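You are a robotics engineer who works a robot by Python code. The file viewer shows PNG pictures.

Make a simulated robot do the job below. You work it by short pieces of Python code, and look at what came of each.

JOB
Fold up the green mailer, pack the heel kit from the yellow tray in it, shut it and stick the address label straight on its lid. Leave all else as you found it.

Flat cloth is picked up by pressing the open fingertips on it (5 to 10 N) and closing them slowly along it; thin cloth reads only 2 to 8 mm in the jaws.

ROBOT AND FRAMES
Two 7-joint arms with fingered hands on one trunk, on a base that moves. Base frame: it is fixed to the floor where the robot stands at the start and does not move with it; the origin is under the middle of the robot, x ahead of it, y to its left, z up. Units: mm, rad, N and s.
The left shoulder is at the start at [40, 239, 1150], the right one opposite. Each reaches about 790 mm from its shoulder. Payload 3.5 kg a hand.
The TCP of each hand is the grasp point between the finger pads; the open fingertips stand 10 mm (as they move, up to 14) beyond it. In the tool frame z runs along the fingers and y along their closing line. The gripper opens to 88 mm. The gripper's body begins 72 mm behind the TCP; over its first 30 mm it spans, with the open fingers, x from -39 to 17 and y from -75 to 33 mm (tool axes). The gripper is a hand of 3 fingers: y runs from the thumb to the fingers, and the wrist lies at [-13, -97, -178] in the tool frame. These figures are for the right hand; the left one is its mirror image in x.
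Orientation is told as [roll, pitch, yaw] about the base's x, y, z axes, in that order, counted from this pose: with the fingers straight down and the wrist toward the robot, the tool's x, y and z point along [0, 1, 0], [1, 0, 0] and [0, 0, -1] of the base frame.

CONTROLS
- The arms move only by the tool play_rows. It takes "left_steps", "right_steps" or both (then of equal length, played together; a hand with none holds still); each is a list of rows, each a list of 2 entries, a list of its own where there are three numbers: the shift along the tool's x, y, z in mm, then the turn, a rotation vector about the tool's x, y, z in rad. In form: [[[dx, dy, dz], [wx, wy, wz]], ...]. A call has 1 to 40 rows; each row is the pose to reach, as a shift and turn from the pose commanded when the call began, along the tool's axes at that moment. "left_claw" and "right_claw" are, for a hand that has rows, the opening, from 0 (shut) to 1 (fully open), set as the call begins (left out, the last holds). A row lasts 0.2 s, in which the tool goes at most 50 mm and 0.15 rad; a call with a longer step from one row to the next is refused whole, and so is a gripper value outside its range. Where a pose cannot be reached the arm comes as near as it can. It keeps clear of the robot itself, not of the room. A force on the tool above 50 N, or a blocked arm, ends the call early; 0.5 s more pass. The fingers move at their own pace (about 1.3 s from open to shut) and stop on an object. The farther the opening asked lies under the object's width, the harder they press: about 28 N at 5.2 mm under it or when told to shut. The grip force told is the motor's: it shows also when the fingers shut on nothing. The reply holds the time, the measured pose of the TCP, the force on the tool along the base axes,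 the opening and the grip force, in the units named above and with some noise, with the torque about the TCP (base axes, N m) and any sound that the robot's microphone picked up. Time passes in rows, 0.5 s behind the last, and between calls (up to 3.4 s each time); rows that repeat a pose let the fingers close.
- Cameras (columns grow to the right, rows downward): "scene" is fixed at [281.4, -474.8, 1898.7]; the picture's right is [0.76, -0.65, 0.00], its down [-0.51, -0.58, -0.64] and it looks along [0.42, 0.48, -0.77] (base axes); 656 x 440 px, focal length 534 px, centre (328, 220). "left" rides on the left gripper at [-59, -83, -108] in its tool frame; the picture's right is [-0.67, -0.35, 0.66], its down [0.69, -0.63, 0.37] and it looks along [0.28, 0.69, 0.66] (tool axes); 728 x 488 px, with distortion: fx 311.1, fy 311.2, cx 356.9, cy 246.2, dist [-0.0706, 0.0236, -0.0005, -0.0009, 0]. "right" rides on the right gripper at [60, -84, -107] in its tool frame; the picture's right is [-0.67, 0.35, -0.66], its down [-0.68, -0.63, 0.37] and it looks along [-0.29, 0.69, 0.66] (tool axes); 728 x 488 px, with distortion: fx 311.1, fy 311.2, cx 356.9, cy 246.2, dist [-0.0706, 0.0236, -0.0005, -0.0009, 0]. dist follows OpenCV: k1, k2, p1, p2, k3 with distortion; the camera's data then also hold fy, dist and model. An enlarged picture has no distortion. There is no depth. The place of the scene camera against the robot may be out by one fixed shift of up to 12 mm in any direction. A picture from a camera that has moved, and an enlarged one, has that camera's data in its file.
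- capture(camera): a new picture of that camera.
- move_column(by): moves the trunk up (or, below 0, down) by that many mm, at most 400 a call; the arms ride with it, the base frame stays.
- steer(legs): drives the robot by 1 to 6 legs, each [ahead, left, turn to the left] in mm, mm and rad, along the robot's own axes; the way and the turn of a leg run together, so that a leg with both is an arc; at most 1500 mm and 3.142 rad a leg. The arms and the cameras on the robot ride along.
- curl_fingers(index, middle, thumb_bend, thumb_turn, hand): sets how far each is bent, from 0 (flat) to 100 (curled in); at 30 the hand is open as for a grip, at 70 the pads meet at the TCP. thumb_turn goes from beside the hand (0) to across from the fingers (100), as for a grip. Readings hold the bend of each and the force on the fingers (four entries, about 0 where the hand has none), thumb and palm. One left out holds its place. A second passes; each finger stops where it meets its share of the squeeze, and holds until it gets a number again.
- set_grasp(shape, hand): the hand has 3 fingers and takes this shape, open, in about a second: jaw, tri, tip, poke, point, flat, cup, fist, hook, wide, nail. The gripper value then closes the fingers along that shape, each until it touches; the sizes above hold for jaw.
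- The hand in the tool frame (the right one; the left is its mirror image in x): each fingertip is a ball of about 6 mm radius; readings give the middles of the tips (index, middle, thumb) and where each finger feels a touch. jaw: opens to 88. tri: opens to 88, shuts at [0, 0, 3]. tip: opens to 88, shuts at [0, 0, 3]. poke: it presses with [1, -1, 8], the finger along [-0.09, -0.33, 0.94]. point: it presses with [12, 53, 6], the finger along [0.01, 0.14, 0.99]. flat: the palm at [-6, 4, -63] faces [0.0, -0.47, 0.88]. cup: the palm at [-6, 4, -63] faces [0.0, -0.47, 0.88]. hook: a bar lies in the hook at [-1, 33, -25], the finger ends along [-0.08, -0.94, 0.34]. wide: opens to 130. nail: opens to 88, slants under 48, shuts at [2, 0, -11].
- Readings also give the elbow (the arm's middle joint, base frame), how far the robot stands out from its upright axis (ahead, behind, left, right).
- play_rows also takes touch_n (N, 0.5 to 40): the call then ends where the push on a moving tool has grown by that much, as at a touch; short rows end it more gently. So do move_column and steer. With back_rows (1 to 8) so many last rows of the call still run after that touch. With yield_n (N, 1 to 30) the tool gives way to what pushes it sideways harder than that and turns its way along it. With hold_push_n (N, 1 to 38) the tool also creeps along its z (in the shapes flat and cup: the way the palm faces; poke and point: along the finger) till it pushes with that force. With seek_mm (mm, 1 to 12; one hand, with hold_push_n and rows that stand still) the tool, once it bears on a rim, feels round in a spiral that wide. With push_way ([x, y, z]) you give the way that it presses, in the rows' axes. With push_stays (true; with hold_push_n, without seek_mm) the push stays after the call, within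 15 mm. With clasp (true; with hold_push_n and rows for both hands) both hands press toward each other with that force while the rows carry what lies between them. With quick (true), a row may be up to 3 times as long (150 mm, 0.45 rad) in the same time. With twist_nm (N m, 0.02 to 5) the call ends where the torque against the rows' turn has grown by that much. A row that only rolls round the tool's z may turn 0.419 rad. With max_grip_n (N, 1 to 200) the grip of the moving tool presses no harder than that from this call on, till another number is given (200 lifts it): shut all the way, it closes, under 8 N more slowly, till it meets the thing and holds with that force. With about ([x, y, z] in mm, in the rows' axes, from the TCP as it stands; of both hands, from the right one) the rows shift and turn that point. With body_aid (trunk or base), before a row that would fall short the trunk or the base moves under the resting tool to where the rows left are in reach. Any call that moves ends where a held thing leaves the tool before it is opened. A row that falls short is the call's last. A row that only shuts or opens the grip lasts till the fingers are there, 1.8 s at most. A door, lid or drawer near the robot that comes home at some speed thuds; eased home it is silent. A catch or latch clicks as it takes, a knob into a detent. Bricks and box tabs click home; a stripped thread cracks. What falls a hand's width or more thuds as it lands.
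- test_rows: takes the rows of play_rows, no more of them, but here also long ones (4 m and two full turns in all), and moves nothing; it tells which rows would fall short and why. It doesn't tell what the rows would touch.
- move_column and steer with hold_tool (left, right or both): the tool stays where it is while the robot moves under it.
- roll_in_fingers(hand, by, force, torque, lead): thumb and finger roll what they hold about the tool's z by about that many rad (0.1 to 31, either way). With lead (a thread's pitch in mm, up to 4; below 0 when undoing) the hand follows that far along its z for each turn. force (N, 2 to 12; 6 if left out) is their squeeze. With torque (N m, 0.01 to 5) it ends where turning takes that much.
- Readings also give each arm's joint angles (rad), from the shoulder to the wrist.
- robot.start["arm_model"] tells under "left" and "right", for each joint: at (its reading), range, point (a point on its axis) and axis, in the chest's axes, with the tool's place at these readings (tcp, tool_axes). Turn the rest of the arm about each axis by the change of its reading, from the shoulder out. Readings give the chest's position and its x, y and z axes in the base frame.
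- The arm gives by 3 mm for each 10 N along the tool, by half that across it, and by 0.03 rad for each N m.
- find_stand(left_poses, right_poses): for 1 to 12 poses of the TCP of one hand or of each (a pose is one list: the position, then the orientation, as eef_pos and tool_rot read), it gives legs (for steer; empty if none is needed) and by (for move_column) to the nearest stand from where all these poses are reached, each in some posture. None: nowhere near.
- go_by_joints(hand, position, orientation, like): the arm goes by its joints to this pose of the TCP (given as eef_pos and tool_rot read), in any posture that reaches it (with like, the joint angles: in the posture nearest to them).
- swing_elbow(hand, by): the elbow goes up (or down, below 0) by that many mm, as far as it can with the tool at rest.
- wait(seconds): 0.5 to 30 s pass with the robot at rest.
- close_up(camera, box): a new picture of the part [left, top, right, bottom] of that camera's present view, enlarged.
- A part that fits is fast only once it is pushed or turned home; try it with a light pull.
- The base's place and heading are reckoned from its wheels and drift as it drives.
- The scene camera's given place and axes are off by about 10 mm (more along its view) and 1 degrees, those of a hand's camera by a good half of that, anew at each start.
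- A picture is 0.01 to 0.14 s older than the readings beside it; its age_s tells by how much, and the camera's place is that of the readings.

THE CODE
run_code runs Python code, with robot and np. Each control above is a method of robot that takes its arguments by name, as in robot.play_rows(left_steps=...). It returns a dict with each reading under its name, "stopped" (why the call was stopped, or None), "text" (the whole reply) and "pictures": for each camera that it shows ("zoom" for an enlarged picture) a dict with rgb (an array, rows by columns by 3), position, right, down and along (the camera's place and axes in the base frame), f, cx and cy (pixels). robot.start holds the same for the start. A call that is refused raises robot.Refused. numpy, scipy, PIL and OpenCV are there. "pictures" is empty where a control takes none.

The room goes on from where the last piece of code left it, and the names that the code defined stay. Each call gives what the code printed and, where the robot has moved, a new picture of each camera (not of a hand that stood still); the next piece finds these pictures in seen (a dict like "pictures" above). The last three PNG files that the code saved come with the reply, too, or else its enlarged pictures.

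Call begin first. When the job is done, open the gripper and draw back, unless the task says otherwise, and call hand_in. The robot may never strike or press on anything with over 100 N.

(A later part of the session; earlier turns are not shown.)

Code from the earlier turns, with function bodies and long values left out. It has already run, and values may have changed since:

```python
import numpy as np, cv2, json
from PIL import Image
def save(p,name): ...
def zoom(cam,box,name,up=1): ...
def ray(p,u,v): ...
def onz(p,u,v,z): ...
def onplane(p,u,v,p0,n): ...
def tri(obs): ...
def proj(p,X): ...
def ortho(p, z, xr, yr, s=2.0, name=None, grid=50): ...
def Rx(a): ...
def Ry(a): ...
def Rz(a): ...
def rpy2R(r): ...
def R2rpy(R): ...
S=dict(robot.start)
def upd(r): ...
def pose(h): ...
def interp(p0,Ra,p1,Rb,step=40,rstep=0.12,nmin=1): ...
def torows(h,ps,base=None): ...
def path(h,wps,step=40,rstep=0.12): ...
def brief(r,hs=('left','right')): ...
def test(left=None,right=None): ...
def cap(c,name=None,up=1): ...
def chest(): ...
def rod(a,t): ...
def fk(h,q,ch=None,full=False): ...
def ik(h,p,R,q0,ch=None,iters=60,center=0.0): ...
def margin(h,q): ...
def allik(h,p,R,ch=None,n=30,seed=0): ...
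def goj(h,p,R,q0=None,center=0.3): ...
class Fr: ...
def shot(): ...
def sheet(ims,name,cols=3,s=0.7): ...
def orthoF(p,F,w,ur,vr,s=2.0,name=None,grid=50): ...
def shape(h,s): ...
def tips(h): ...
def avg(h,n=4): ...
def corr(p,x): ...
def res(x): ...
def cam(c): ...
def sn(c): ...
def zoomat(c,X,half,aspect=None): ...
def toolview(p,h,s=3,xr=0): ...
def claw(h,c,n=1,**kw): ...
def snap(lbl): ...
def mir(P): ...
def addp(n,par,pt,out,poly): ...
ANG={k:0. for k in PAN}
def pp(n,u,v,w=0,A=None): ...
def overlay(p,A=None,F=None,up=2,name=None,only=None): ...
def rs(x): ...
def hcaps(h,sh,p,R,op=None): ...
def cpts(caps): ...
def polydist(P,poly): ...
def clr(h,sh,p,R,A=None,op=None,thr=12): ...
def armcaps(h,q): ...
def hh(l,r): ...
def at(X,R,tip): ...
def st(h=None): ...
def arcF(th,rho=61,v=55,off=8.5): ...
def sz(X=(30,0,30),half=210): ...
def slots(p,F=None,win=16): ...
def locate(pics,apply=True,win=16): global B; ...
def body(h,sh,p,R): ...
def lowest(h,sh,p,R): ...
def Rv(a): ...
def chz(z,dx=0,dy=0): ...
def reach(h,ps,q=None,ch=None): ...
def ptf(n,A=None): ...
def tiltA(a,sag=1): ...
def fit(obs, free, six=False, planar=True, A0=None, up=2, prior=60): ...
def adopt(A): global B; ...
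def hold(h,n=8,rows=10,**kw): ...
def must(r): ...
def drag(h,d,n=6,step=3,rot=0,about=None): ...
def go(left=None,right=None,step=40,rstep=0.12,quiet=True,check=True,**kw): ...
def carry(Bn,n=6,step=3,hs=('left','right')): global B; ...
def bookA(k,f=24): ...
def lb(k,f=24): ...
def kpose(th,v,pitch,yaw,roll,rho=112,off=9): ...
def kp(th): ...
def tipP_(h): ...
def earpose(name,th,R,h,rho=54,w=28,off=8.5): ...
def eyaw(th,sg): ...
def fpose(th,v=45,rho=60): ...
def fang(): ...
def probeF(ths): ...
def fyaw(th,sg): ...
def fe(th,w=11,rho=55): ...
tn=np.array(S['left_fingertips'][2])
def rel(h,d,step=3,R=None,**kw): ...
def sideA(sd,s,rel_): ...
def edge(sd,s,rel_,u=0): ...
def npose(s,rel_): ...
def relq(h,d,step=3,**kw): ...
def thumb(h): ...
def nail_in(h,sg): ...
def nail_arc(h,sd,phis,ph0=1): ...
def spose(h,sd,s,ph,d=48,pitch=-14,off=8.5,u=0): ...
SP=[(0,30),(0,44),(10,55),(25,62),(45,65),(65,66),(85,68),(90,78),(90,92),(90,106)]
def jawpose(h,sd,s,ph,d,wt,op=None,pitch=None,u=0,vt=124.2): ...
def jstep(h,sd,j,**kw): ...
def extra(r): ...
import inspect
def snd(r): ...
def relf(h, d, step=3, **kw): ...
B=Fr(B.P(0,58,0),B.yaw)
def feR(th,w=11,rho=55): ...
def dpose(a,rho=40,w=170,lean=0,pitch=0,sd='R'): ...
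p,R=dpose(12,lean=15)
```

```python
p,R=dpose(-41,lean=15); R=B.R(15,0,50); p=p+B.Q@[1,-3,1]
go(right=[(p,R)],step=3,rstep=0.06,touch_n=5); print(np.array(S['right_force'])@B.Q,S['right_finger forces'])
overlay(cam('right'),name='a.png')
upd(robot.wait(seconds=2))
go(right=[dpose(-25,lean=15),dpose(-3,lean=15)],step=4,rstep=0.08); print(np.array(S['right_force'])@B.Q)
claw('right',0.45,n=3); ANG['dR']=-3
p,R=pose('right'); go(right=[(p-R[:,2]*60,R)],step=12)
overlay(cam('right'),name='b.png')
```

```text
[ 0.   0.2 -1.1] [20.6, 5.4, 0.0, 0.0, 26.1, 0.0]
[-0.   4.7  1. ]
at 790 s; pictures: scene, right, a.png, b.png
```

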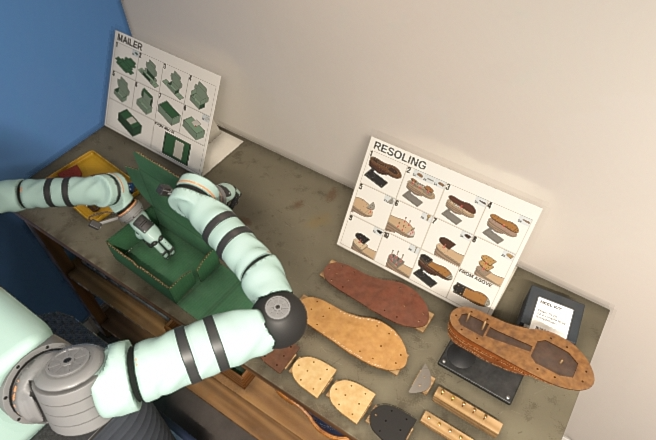

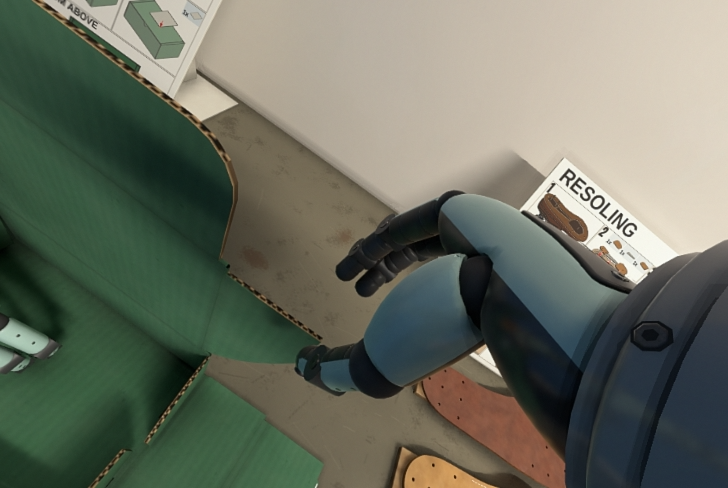

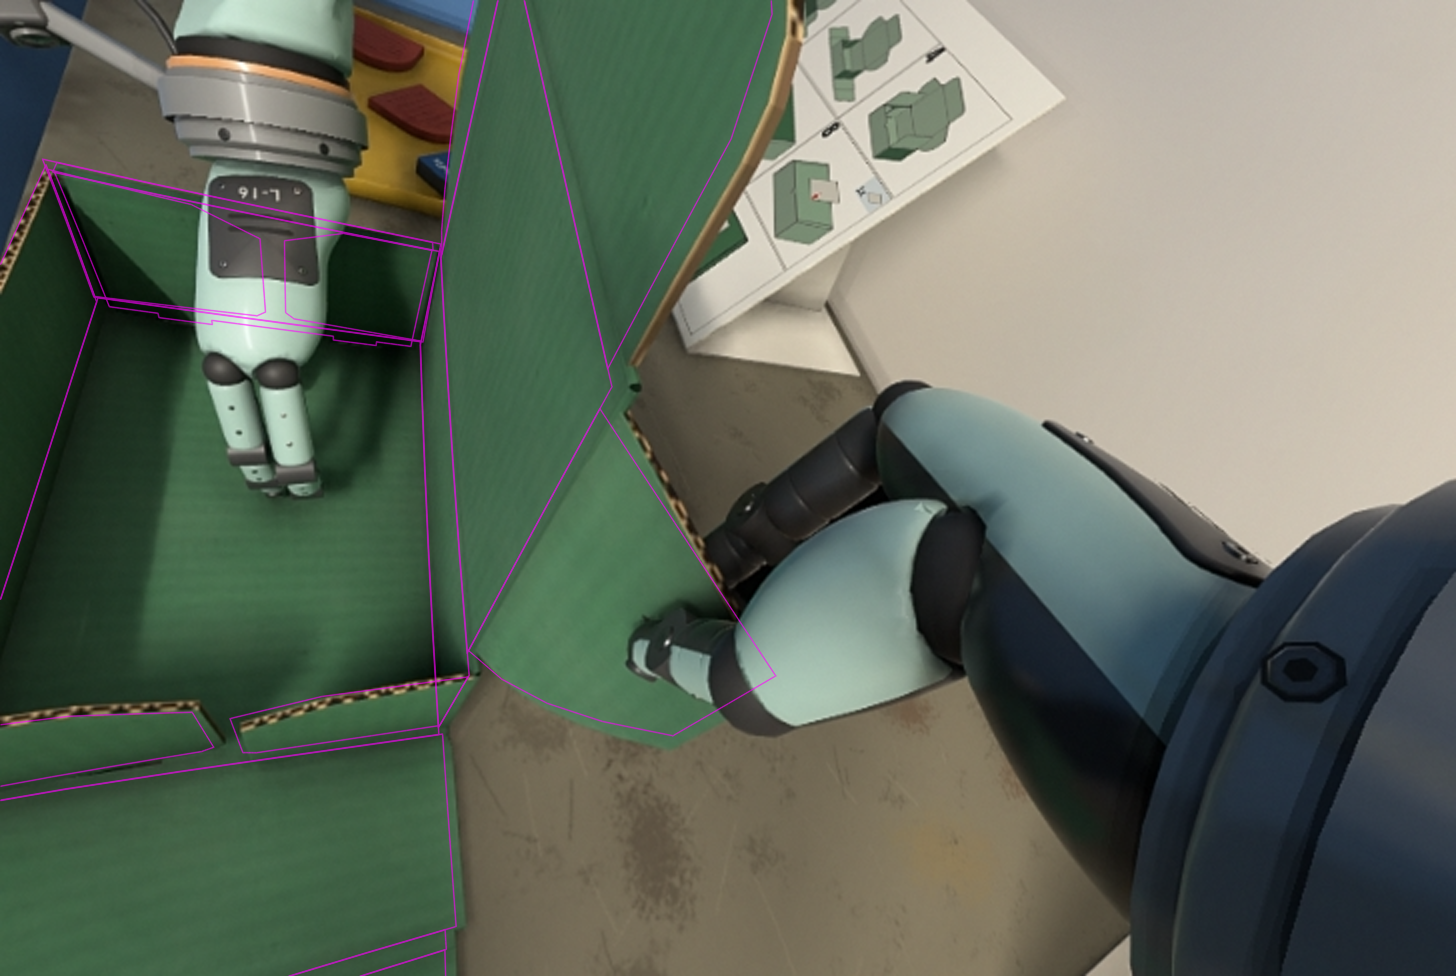

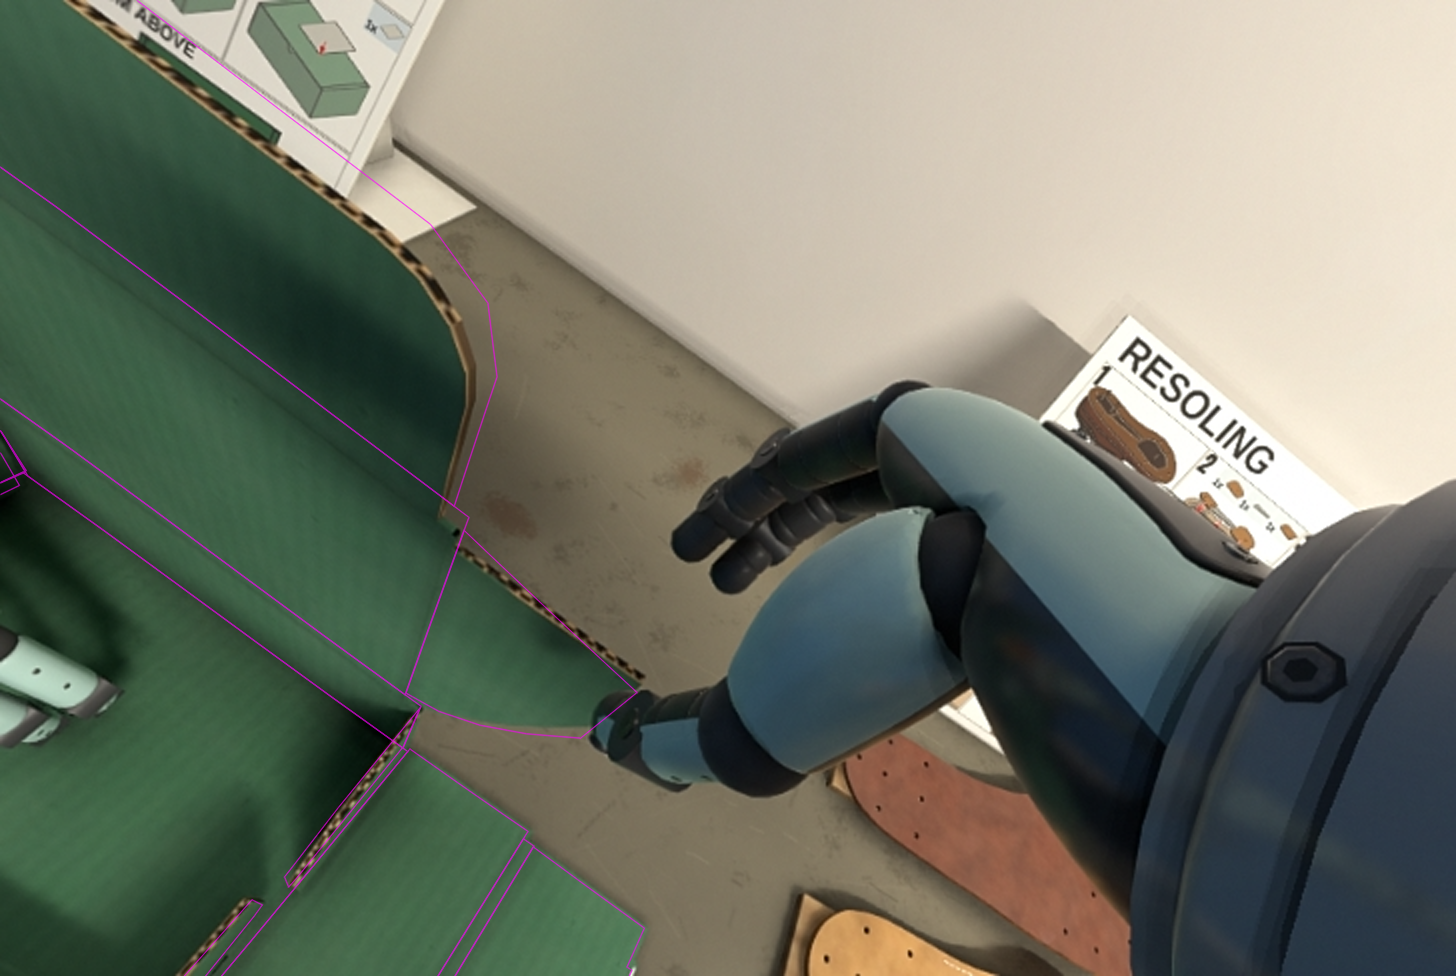

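```python
pr=cam('right')
A=fit([(pr,'dR',(284,-104.5),(459,548)),(pr,'dR',(262,-168),(643,678)),(pr,'tuck',(290.5,-100),(444,515)),(pr,'dR',(149,-104.5),(408,697)),(pr,'tuck',(358.5,-80),(404,252))],['lid','dR'],planar=False)
ANG['lid']=A['lid']; ANG['dR']=A['dR']
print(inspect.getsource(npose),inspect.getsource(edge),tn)
go(right=[(B.P(20,-230,235),B.R(0,0,45)),(B.P(-14,-250,110),B.R(0,0,90))],step=30)
shape('right','nail'); claw('right',0.45,n=2); r=upd(robot.curl_fingers(hand='right',index=95)); print(S['right_fingertips'],S['right_bend'])
overlay(cam('right'),name='a.png')
```

```text
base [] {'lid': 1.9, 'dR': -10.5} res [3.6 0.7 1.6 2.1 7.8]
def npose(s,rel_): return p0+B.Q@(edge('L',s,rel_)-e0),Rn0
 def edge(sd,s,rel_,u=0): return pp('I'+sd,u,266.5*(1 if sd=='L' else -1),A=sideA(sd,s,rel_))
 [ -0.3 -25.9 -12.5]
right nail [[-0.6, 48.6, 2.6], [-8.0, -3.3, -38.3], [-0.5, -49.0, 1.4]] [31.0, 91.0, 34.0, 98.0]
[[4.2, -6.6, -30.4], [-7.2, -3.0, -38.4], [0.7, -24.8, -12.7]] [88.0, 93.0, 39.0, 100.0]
at 797 s; pictures: scene, right, a.png
```

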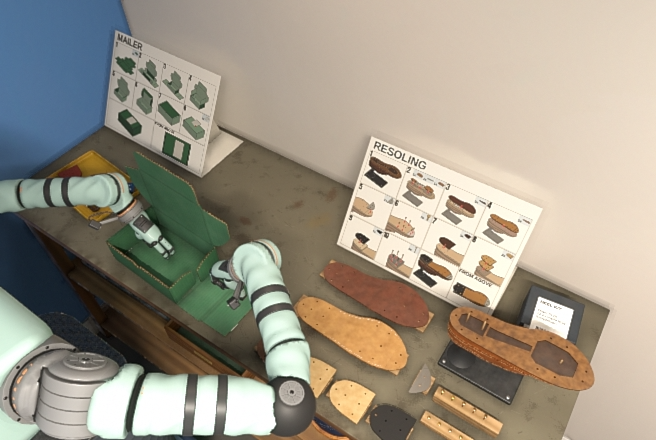

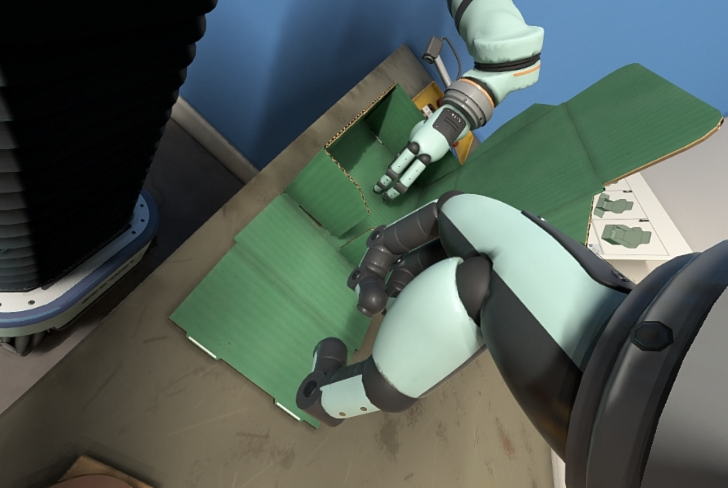

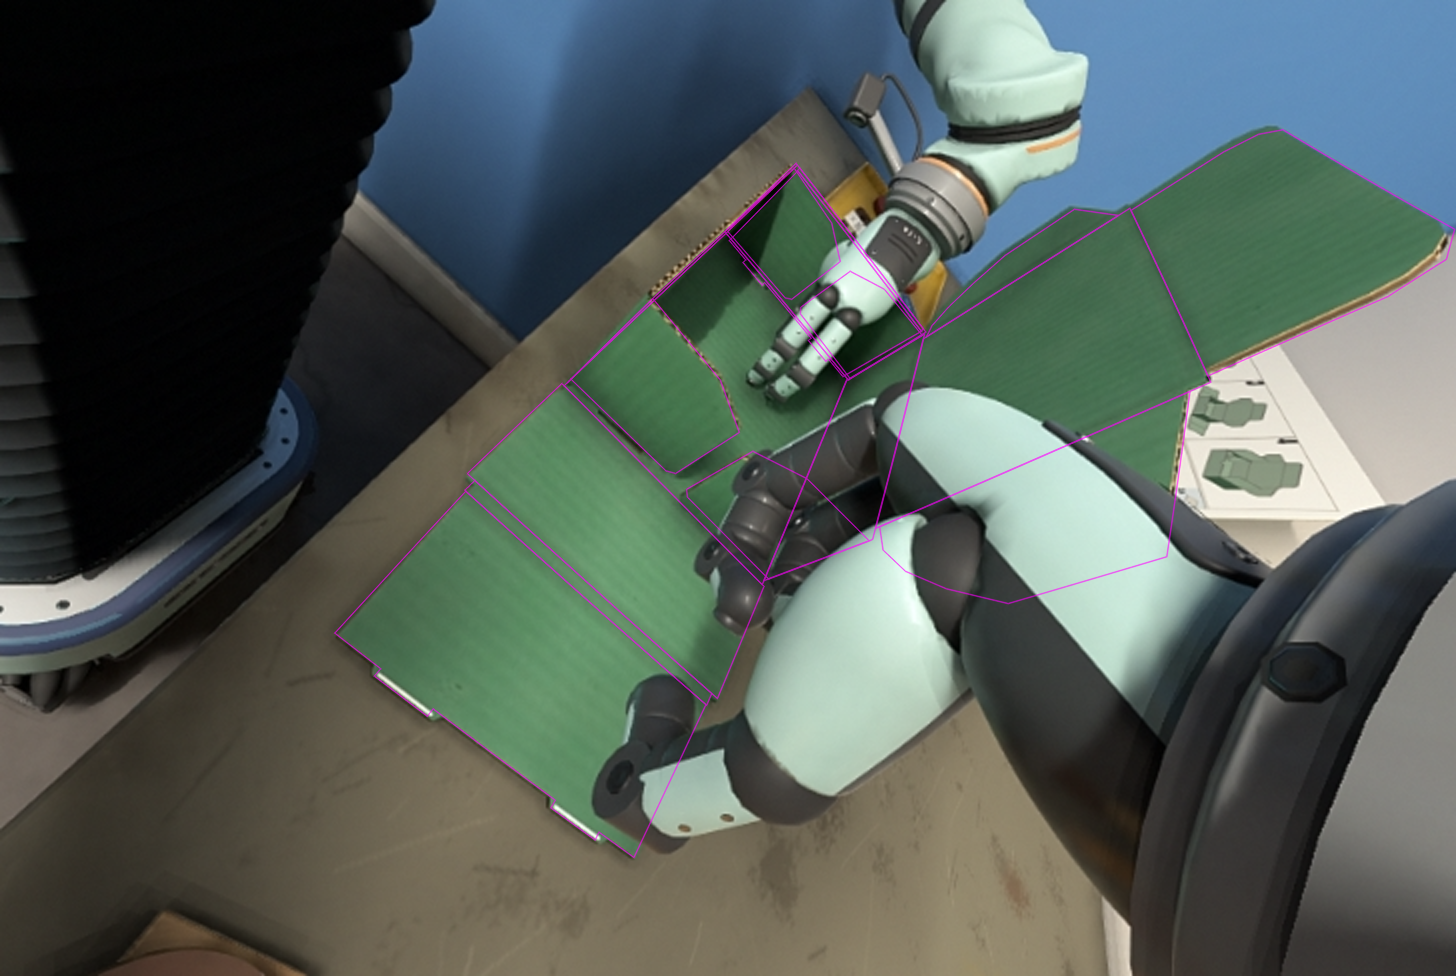

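```python
tnR=np.array(S['right_fingertips'][2]); Rn=B.R(0,0,90)
go(right=[(at((-10,-277,14),Rn,tnR),Rn)],step=20); st('right')
for i in range(14):
    relq('right',[0,0,-1],1); print(round(B.inv(tips('right')[2])[2],1),thumb('right'),end=' | ')
    if thumb('right')>0.6: break
st('right')
Image.fromarray(zoomat('right',B.P(-10,-268,0),35)['rgb']).save('a.png')
```

```text
right B: [ -10.2 -253.1    0.9] rpy [-0.1  0.2 89.9] tips [[-14.1, -263.5, 41.1], [-3.0, -256.0, 39.3], [-10.9, -277.8, 13.7]] F [-0.   0.3 -0.5] ff [0.1, 0.0, 0.1, 0.0, 0.1, 0.0]
13.5 0.0 | 12.0 0.0 | 11.2 0.1 | 9.8 0.0 | 9.2 0.0 | 8.1 0.0 | 7.0 0.0 | 6.0 0.1 | 5.9 0.0 | 4.2 0.1 | 3.8 1.4 | right B: [  -8.9 -251.7   -9. ] rpy [-0.1  0.2 89.9] tips [[-12.9, -262.1, 31.2], [-1.8, -254.6, 29.4], [-9.7, -276.5, 3.8]] F [1.  0.2 1.2] ff [0.0, 0.1, 0.0, 0.0, 1.4, 0.0]
at 805 s; pictures: scene, right, a.png
```

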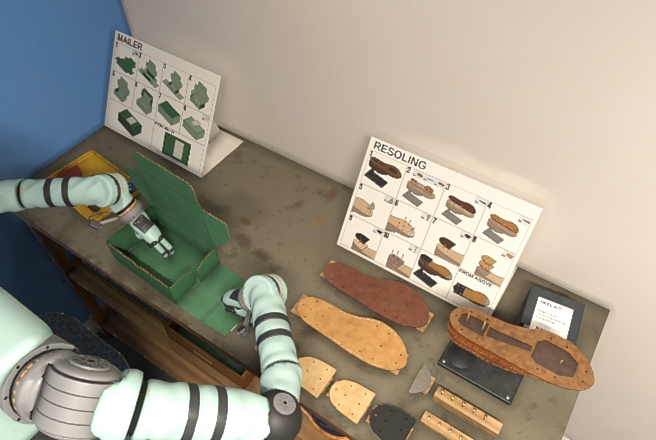

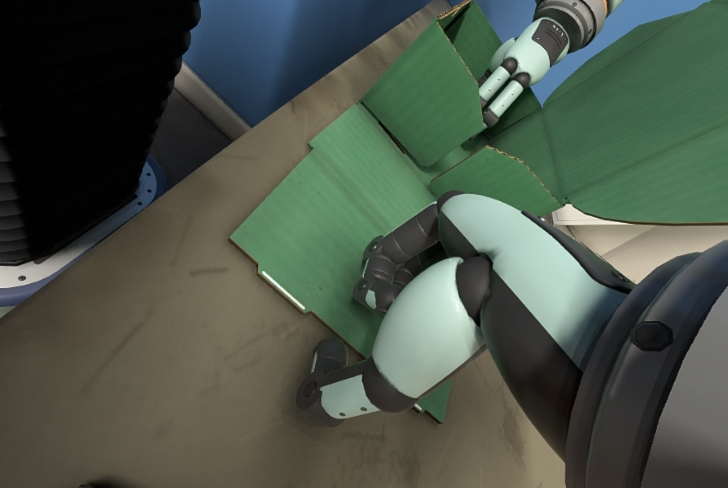

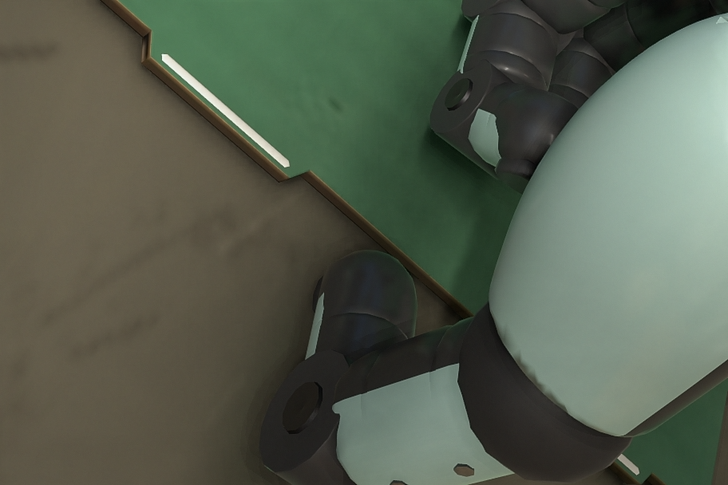

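```python
for i in range(12):
    relq('right',[0,1.0,0],1); print(round(B.inv(tips('right')[2])[1],1),round(thumb('right'),1),(np.array(S['right_force'])@B.Q)[1:],end=' | ')
    if (np.array(S['right_force'])@B.Q)[1]<-3 and thumb('right')>3.5: break
st()
ok=nail_arc('right','R',[6,12,18,25])
Image.fromarray(zoomat('right',B.P(-10,-255,20),60)['rgb']).save('a.png')
```

```text
-275.5 0.8 [0.5 1.2] | -276.6 2.2 [-2.1  2.3] | -276.0 0.6 [-0.  -0.2] | -275.6 0.4 [ 0.2 -0.2] | -273.7 0.3 [-0.6  0.1] | -273.3 0.8 [-0.2  1. ] | -273.1 0.8 [0.6 0.3] | -271.6 1.3 [-1.5  1.2] | -270.6 3.3 [-2.1  1.9] | -270.2 5.4 [-3.9  3.6] | left B: [ 7.2 36.5  9.1] rpy [  6.8  -0.1 -87. ] tips [[4.3, 6.2, 4.5], [19.1, 6.9, 8.0], [6.1, 67.1, 5.8]] F [ 1.  -0.  17.5] ff [17.3, 0.0, 0.0, 0.0, 0.0, 0.0]
right B: [  -8.4 -244.3   -9.6] rpy [-0.2  0.3 89.9] tips [[-12.4, -254.6, 30.6], [-1.3, -247.1, 28.8], [-9.1, -270.2, 2.1]] F [ 0.2 -3.9  3.6] ff [0.1, 0.0, 0.0, 0.0, 5.4, 0.0]
6 3.4 [ 0.5 -3.2 -0.2] [  -9.6 -270.2    9.4]
12 4.0 [-0.6 -3.4  0. ] [  -8.8 -271.    14.5]
18 5.8 [ 0.4 -6.1  1. ] [  -9.8 -269.2   23. ]
25 6.7 [-0.4 -7.1  2.1] [  -9.6 -267.2   30.4]
at 814 s; pictures: scene, right, a.png
```

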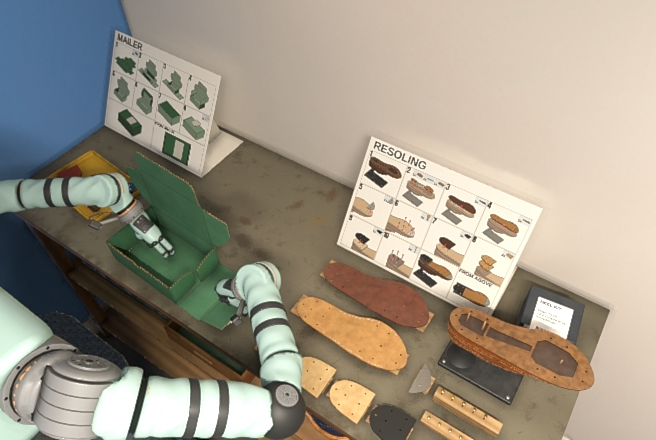

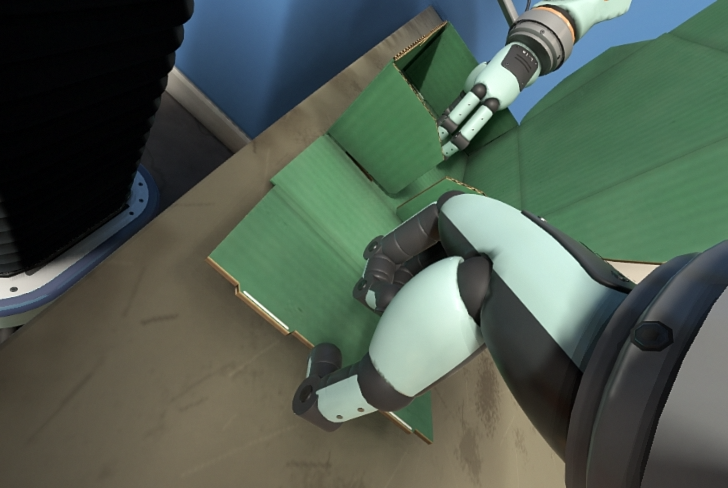

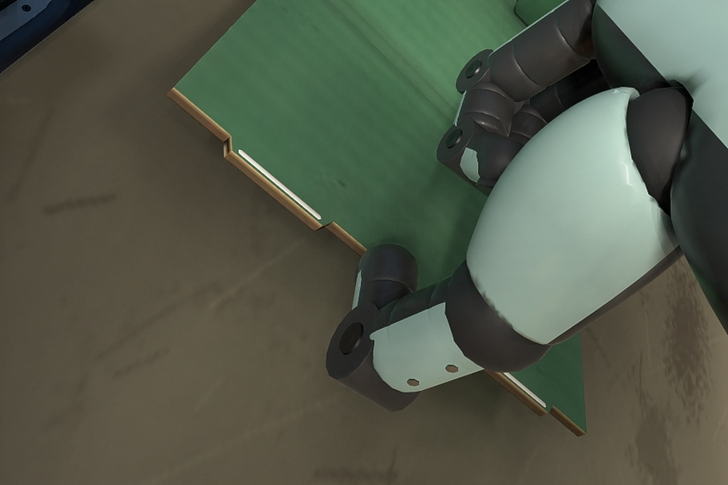

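```python
relq('right',[0,-1,0],1)
ok=nail_arc('right','R',[32,39,46,53,60,68,76],ph0=25)
st()
overlay(cam('right'),A=sideA('R',0,70),name='a.png')
```

```text
32 6.3 [-0.  -6.1  1.9] [  -9.3 -264.6   38.7]
39 5.5 [-0.9 -5.6  1.1] [  -7.7 -256.6   46.7]
46 5.5 [-0.1 -5.8  3. ] [  -8.3 -250.3   53.5]
53 6.4 [-0.1 -5.2  4.5] [  -8.  -243.4   61.1]
60 7.7 [-0.9 -5.5  4.9] [  -8.5 -234.7   65.9]
68 8.5 [ 0.6 -4.5  6.9] [ -10.1 -225.8   73.6]
76 5.6 [ 0.2 -3.2  5.2] [  -9.4 -215.8   76.5]
left B: [ 7.3 37.1  8.6] rpy [  6.8  -0.1 -86.9] tips [[4.8, 5.8, 5.6], [19.2, 7.5, 7.4], [6.1, 67.7, 5.3]] F [ 1.5  1.8 17.6] ff [17.0, 0.1, 0.1, 0.0, 0.0, 0.0]
right B: [  -8.2 -188.6   64.9] rpy [-0.1  0.3 89.9] tips [[-12.2, -198.9, 105.1], [-1.1, -191.4, 103.3], [-9.4, -215.8, 76.5]] F [ 0.2 -3.2  5.2] ff [0.0, 0.0, 0.0, 0.1, 5.6, 0.0]
at 823 s; pictures: scene, right, a.png
```

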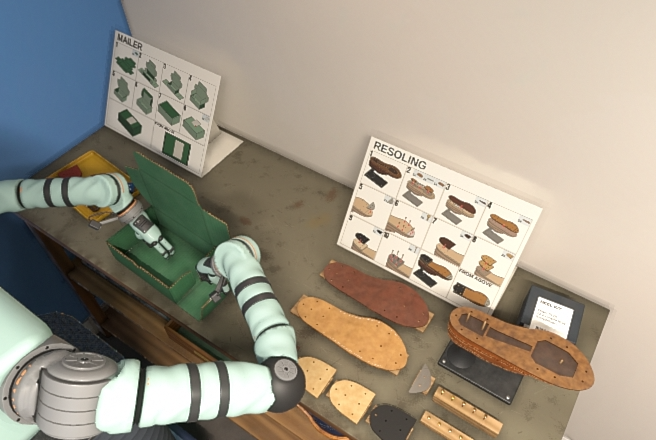

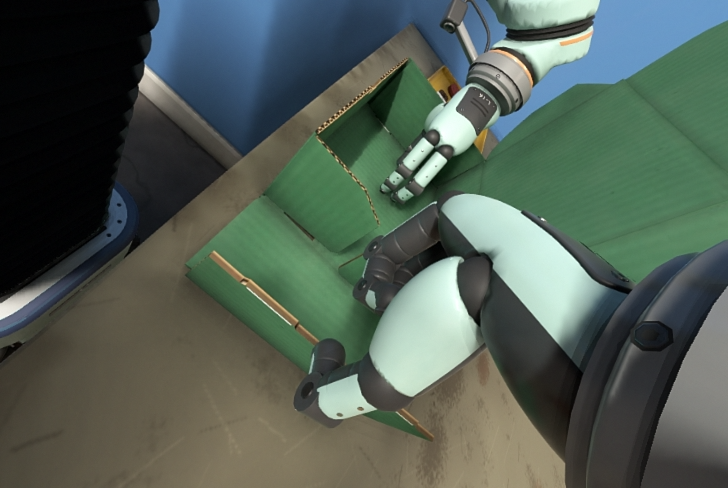

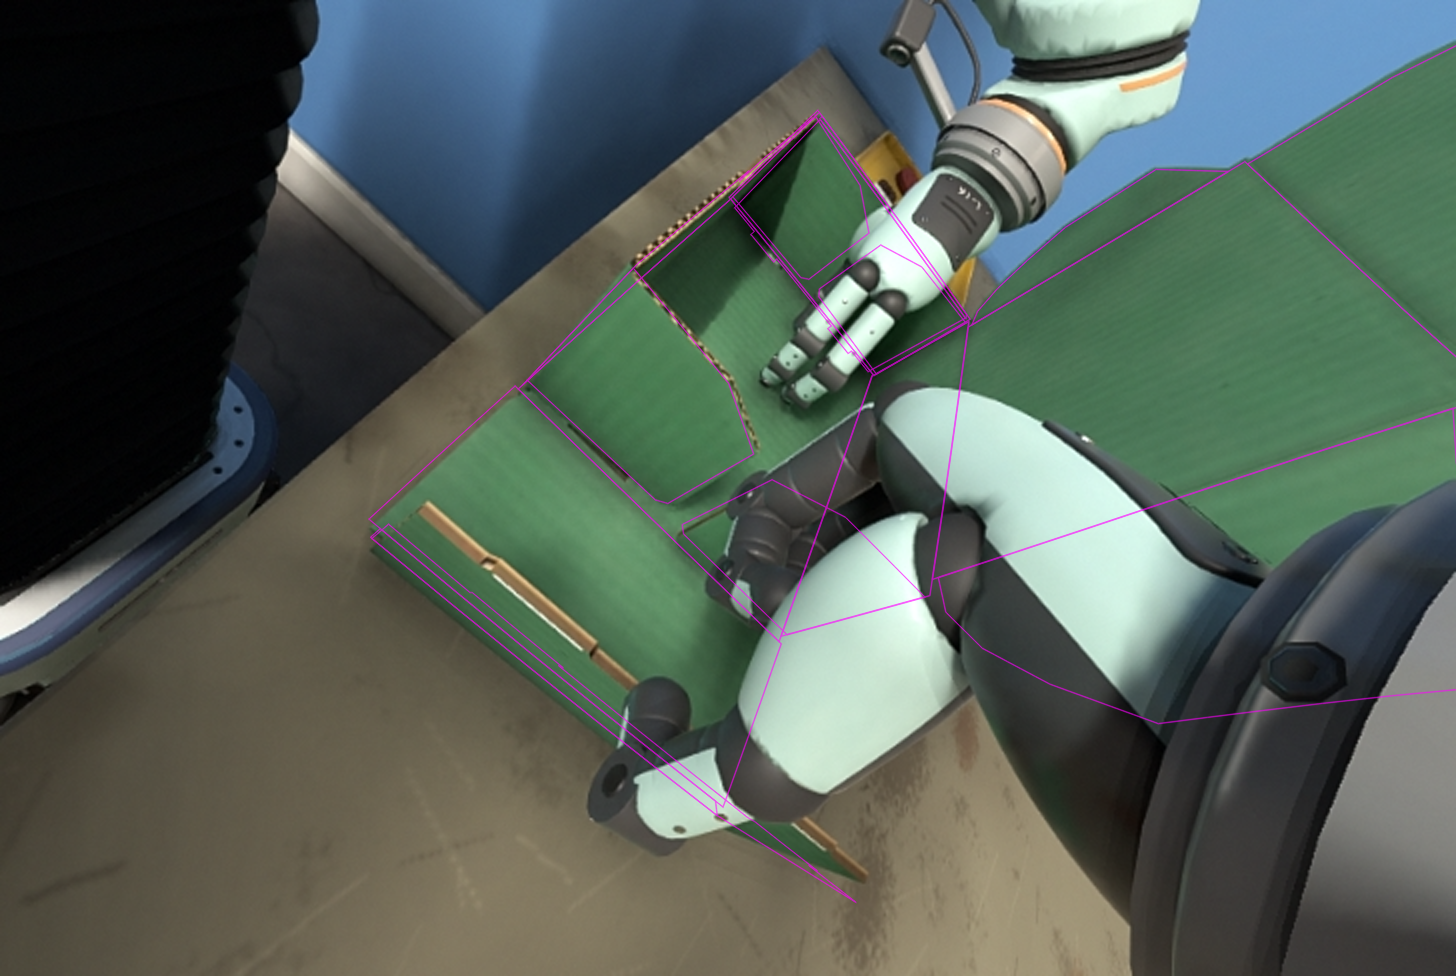

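```python
upd(robot.wait(seconds=1.5))
e=edge('R',0,76)
for ph in (66,56,46,38):
    e2=edge('R',0,ph)+np.array([0,-1,1])*(76-ph)*0.08; relf('right',e2-e,4); e=e2; print(ph,thumb('right'))
relf('right',[0,-25,25],6); relf('right',[0,-30,50],15)
pr=cam('right'); overlay(pr,A=sideA('R',0,42),name='a.png')
q=np.array(S['right_joint angles']); Lc=hcaps('left','jaw',*pose('left'),op=0.55)
for s_,ph in SP:
    p,R=spose('right','R',s_,ph); q,ep,er=ik('right',p,R,q)
    print((s_,ph),B.inv(p),clr('right','flat',p,R,A=sideA('R',s_,ph),thr=8),lowest('right','flat',p,R),hh(Lc,hcaps('right','flat',p,R)),round(ep,1),q.round(2))
```

```text
66 3.1
56 0.0
46 0.0
38 0.0
(0, 30) [ -11.8 -320.4  -15.6] {'IR': ('m1', -1.6)} ('m2', 15.3) ('m0', 'm2', 226.7) 0.0 [ 0.5  1.1 -0.7  1.6  2.3 -1.1 -1.1]
(0, 44) [ -11.8 -314.8   -4.2] {'IR': ('m2', -1.1)} ('m2', 26.7) ('m0', 'm2', 220.5) 0.0 [ 0.5  1.1 -0.7  1.6  2.3 -1.1 -1.1]
(10, 55) [ -11.8 -300.4   22.6] {'IR': ('m2', -1.1)} ('m2', 53.6) ('m0', 'm2', 207.1) 0.0 [ 0.6  1.1 -0.7  1.7  2.3 -1.1 -0.9]
(25, 62) [ -11.8 -276.1   49.8] {'IR': ('m2', -0.9)} ('m2', 80.8) ('m0', 'm2', 187.5) 0.0 [ 0.6  1.1 -0.8  1.8  2.2 -1.1 -0.8]
(45, 65) [ -11.8 -239.9   72.1] {'IR': ('m2', -0.5)} ('m2', 103.0) ('palm', 'm2', 154.7) 0.0 [ 0.7  1.1 -0.8  1.9  2.1 -1.  -0.7]
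(65, 66) [ -11.8 -200.2   80.5] {'IR': ('m2', -0.2)} ('m2', 111.4) ('palm', 'm2', 118.4) 0.0 [ 0.8  1.  -0.9  1.9  2.  -1.  -0.6]
(85, 68) [ -11.8 -159.6   73.9] {'IR': ('m2', 0.3)} ('m2', 104.8) ('palm', 'm2', 78.1) 0.0 [ 0.9  0.9 -0.9  1.9  1.9 -0.9 -0.5]
(90, 78) [ -11.8 -146.    62.4] {'IR': ('m2', 0.5)} ('m2', 93.4) ('palm', 'm2', 61.4) 0.0 [ 0.9  0.9 -0.9  1.9  1.9 -0.9 -0.4]
(90, 92) [ -11.8 -142.4   50.4] {'IR': ('m2', 0.8)} ('m2', 81.4) ('palm', 'm2', 54.9) 0.0 [ 0.9  0.8 -1.   1.8  1.8 -0.9 -0.5]
(90, 106) [ -11.8 -141.6   37.9] {'TR': ('t2', 3.1), 'IR': ('m2', 0.9)} ('m2', 68.9) ('palm', 'm2', 53.1) 0.0 [ 0.8  0.8 -1.   1.8  1.8 -0.9 -0.5]
at 832 s; pictures: scene, right, a.png
```

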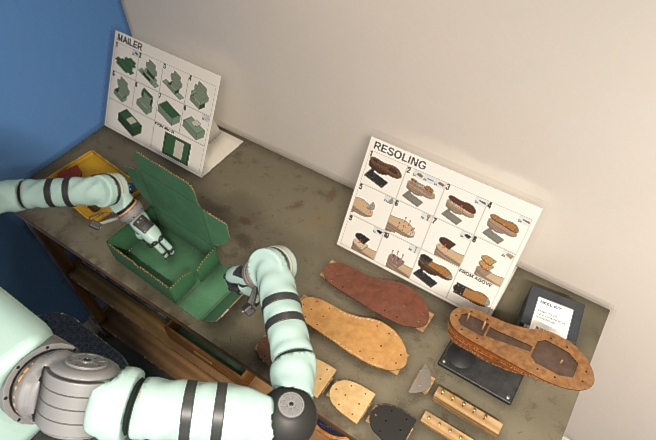

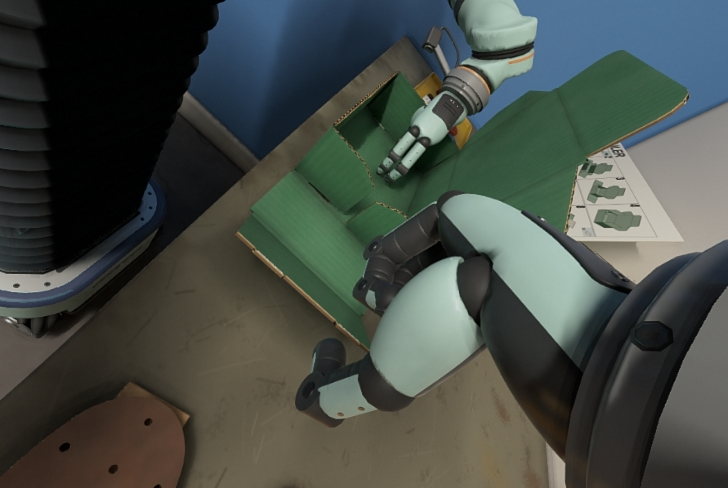

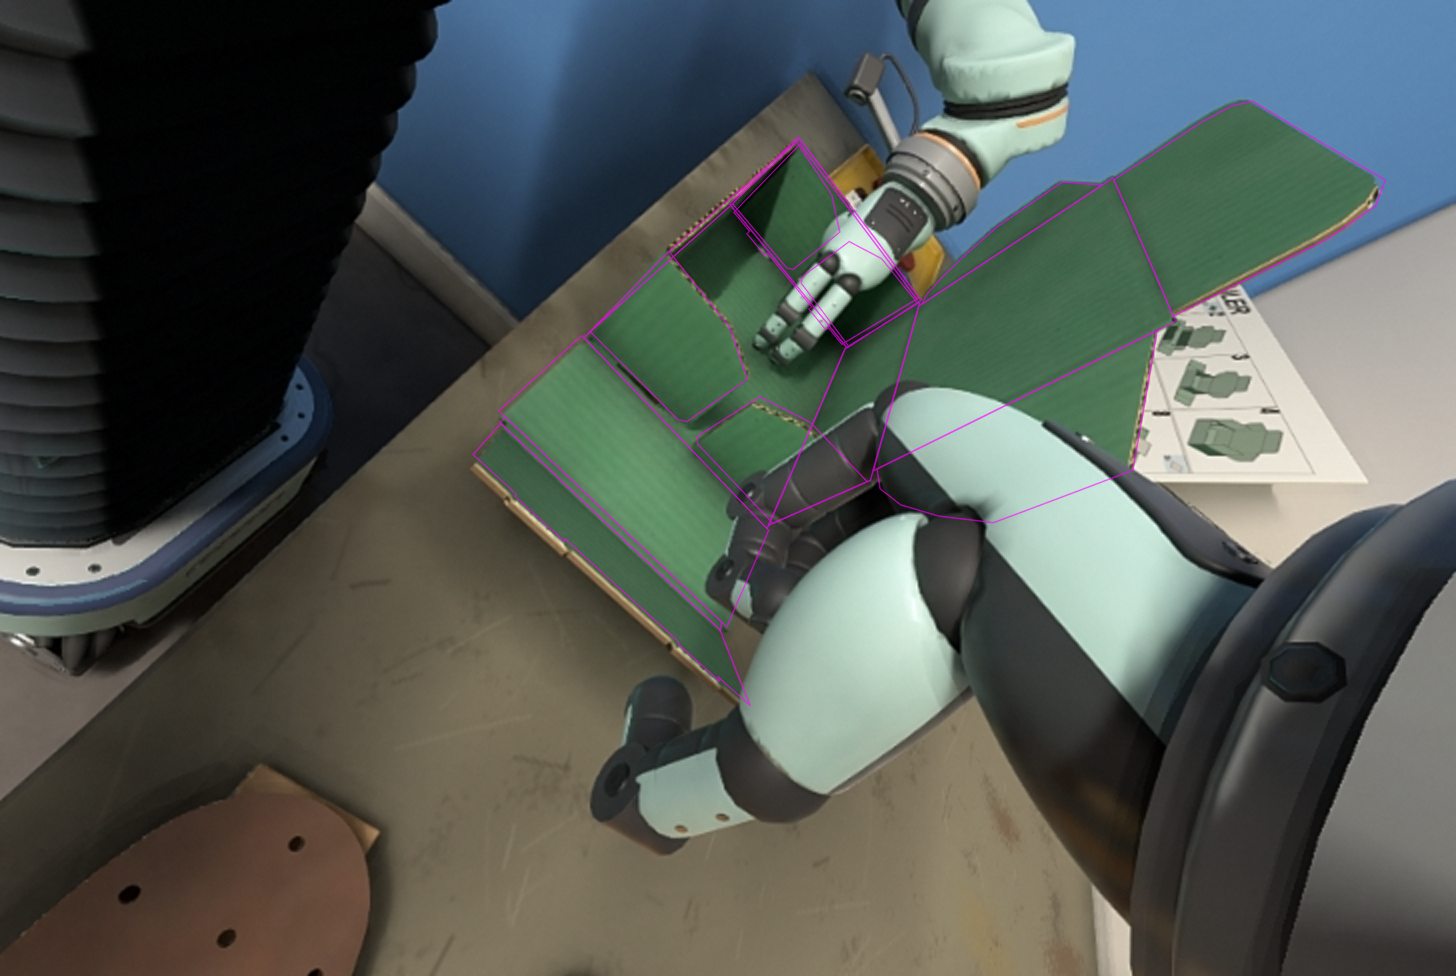

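```python
p,R=spose('right','R',0,39)
go(right=[(p+B.Q@[0,-38,110],R)],step=20)
shape('right','flat')
go(right=[(p+B.Q@[0,-38,0],R)],step=15,touch_n=4); go(right=[(p,R)],step=6,touch_n=5); st('right')
for s_,ph in SP[1:6]:
    go(right=[spose('right','R',s_,ph)],step=5,touch_n=8); print((s_,ph),np.array(S['right_force'])@B.Q,S['right_finger forces'])
overlay(cam('right'),A=sideA('R',65,66),name='a.png'); overlay(cam('left'),A=sideA('R',65,66),name='b.png')
```

```text
right flat [[9.2, 75.3, -14.7], [-9.2, 83.5, -10.9], [41.4, 42.7, -38.2]] [7.0, 5.0, 34.0, 25.0]
right B: [ -13.8 -315.9   -6.1] rpy [  0.1 -13.9  87.9] tips [[-20.0, -244.3, 33.1], [-1.3, -234.2, 30.5], [-47.5, -278.4, 43.5]] F [-0.   0.8 -1. ] ff [0.1, 0.3, 0.0, 0.0, 0.1, 0.1]
(0, 44) [0.  0.5 0.1] [0.0, 0.3, 0.0, 0.0, 0.0, 0.0]
(10, 55) [ 0.4 -0.3 -1.2] [0.1, 1.0, 0.0, 0.1, 0.1, 0.1]
(25, 62) [-1.2 -1.3 -0.1] [0.0, 1.0, 0.0, 0.1, 0.0, 0.0]
(45, 65) [ 0.5 -1.2  0.1] [0.0, 1.1, 0.1, 0.0, 0.1, 0.0]
(65, 66) [ 0.  -0.8  1.2] [0.1, 1.3, 0.1, 0.0, 0.1, 0.0]
at 850 s; pictures: scene, right, a.png, b.png
```

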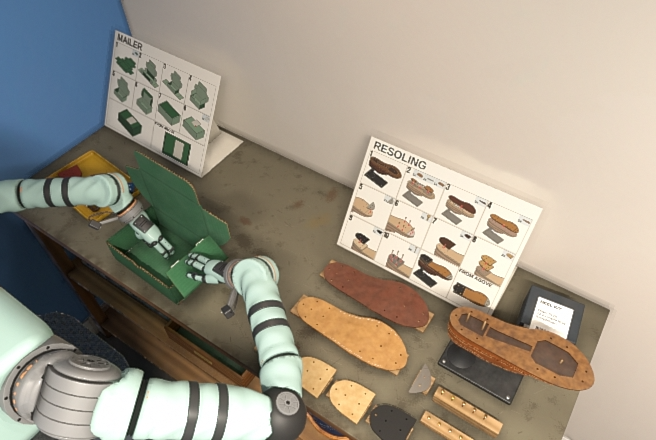

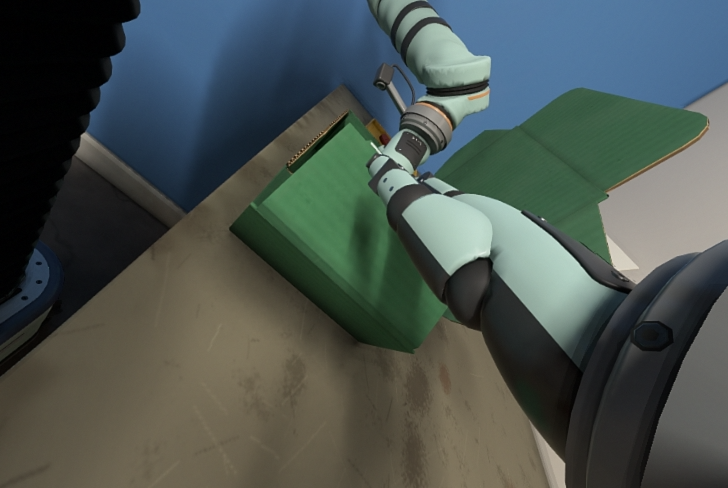

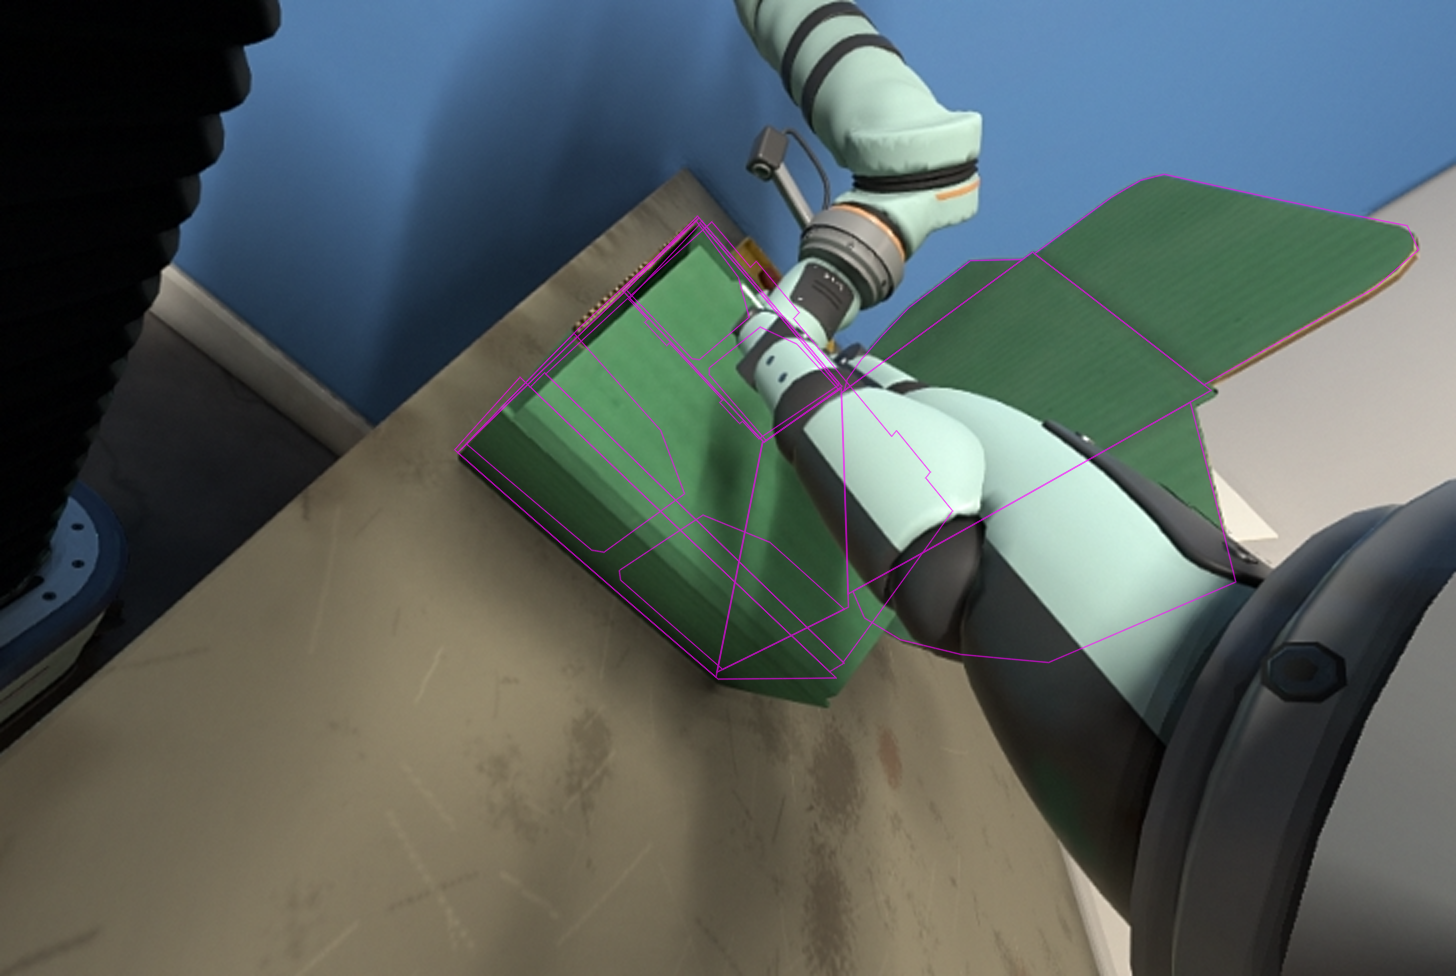

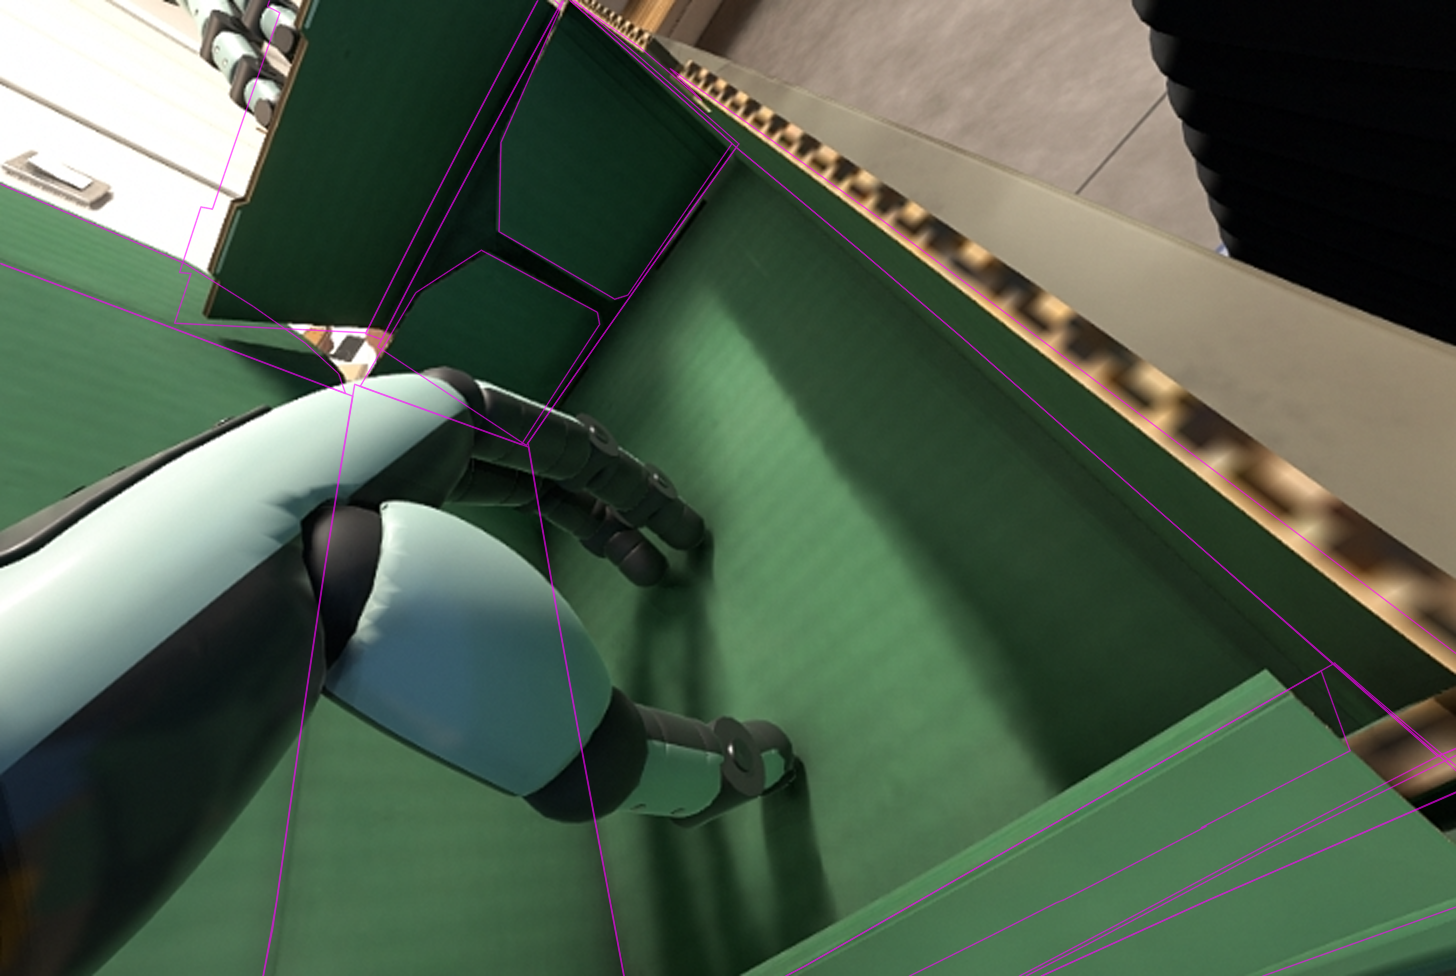

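```python
for s_,ph in SP[6:9]:
    go(right=[spose('right','R',s_,ph)],step=5,touch_n=8); print((s_,ph),np.array(S['right_force'])@B.Q,S['right_finger forces'])
overlay(cam('left'),A=sideA('R',85,95),name='b.png')
upd(robot.wait(seconds=1))
go(right=[spose('right','R',88,76),spose('right','R',70,66),spose('right','R',45,62)],step=8)
p,R=pose('right'); go(right=[(p+B.Q@[0,-25,15],R)],step=10)
pr=cam('right'); pl=cam('left')
overlay(pr,A=sideA('R',55,71),name='a.png'); overlay(pl,A=sideA('R',55,71),name='c.png')
```

```text
(85, 68) [-1.6  0.3  0.6] [0.4, 0.8, 0.0, 0.1, 0.1, 0.0]
(90, 78) [ 0.6 -0.6  1.6] [0.7, 0.5, 0.0, 0.0, 0.0, 0.0]
(90, 92) [-0.2  0.1  2.1] [0.3, 1.0, 0.1, 0.0, 0.0, 0.1]
at 861 s; pictures: scene, right, b.png, a.png, c.png
```

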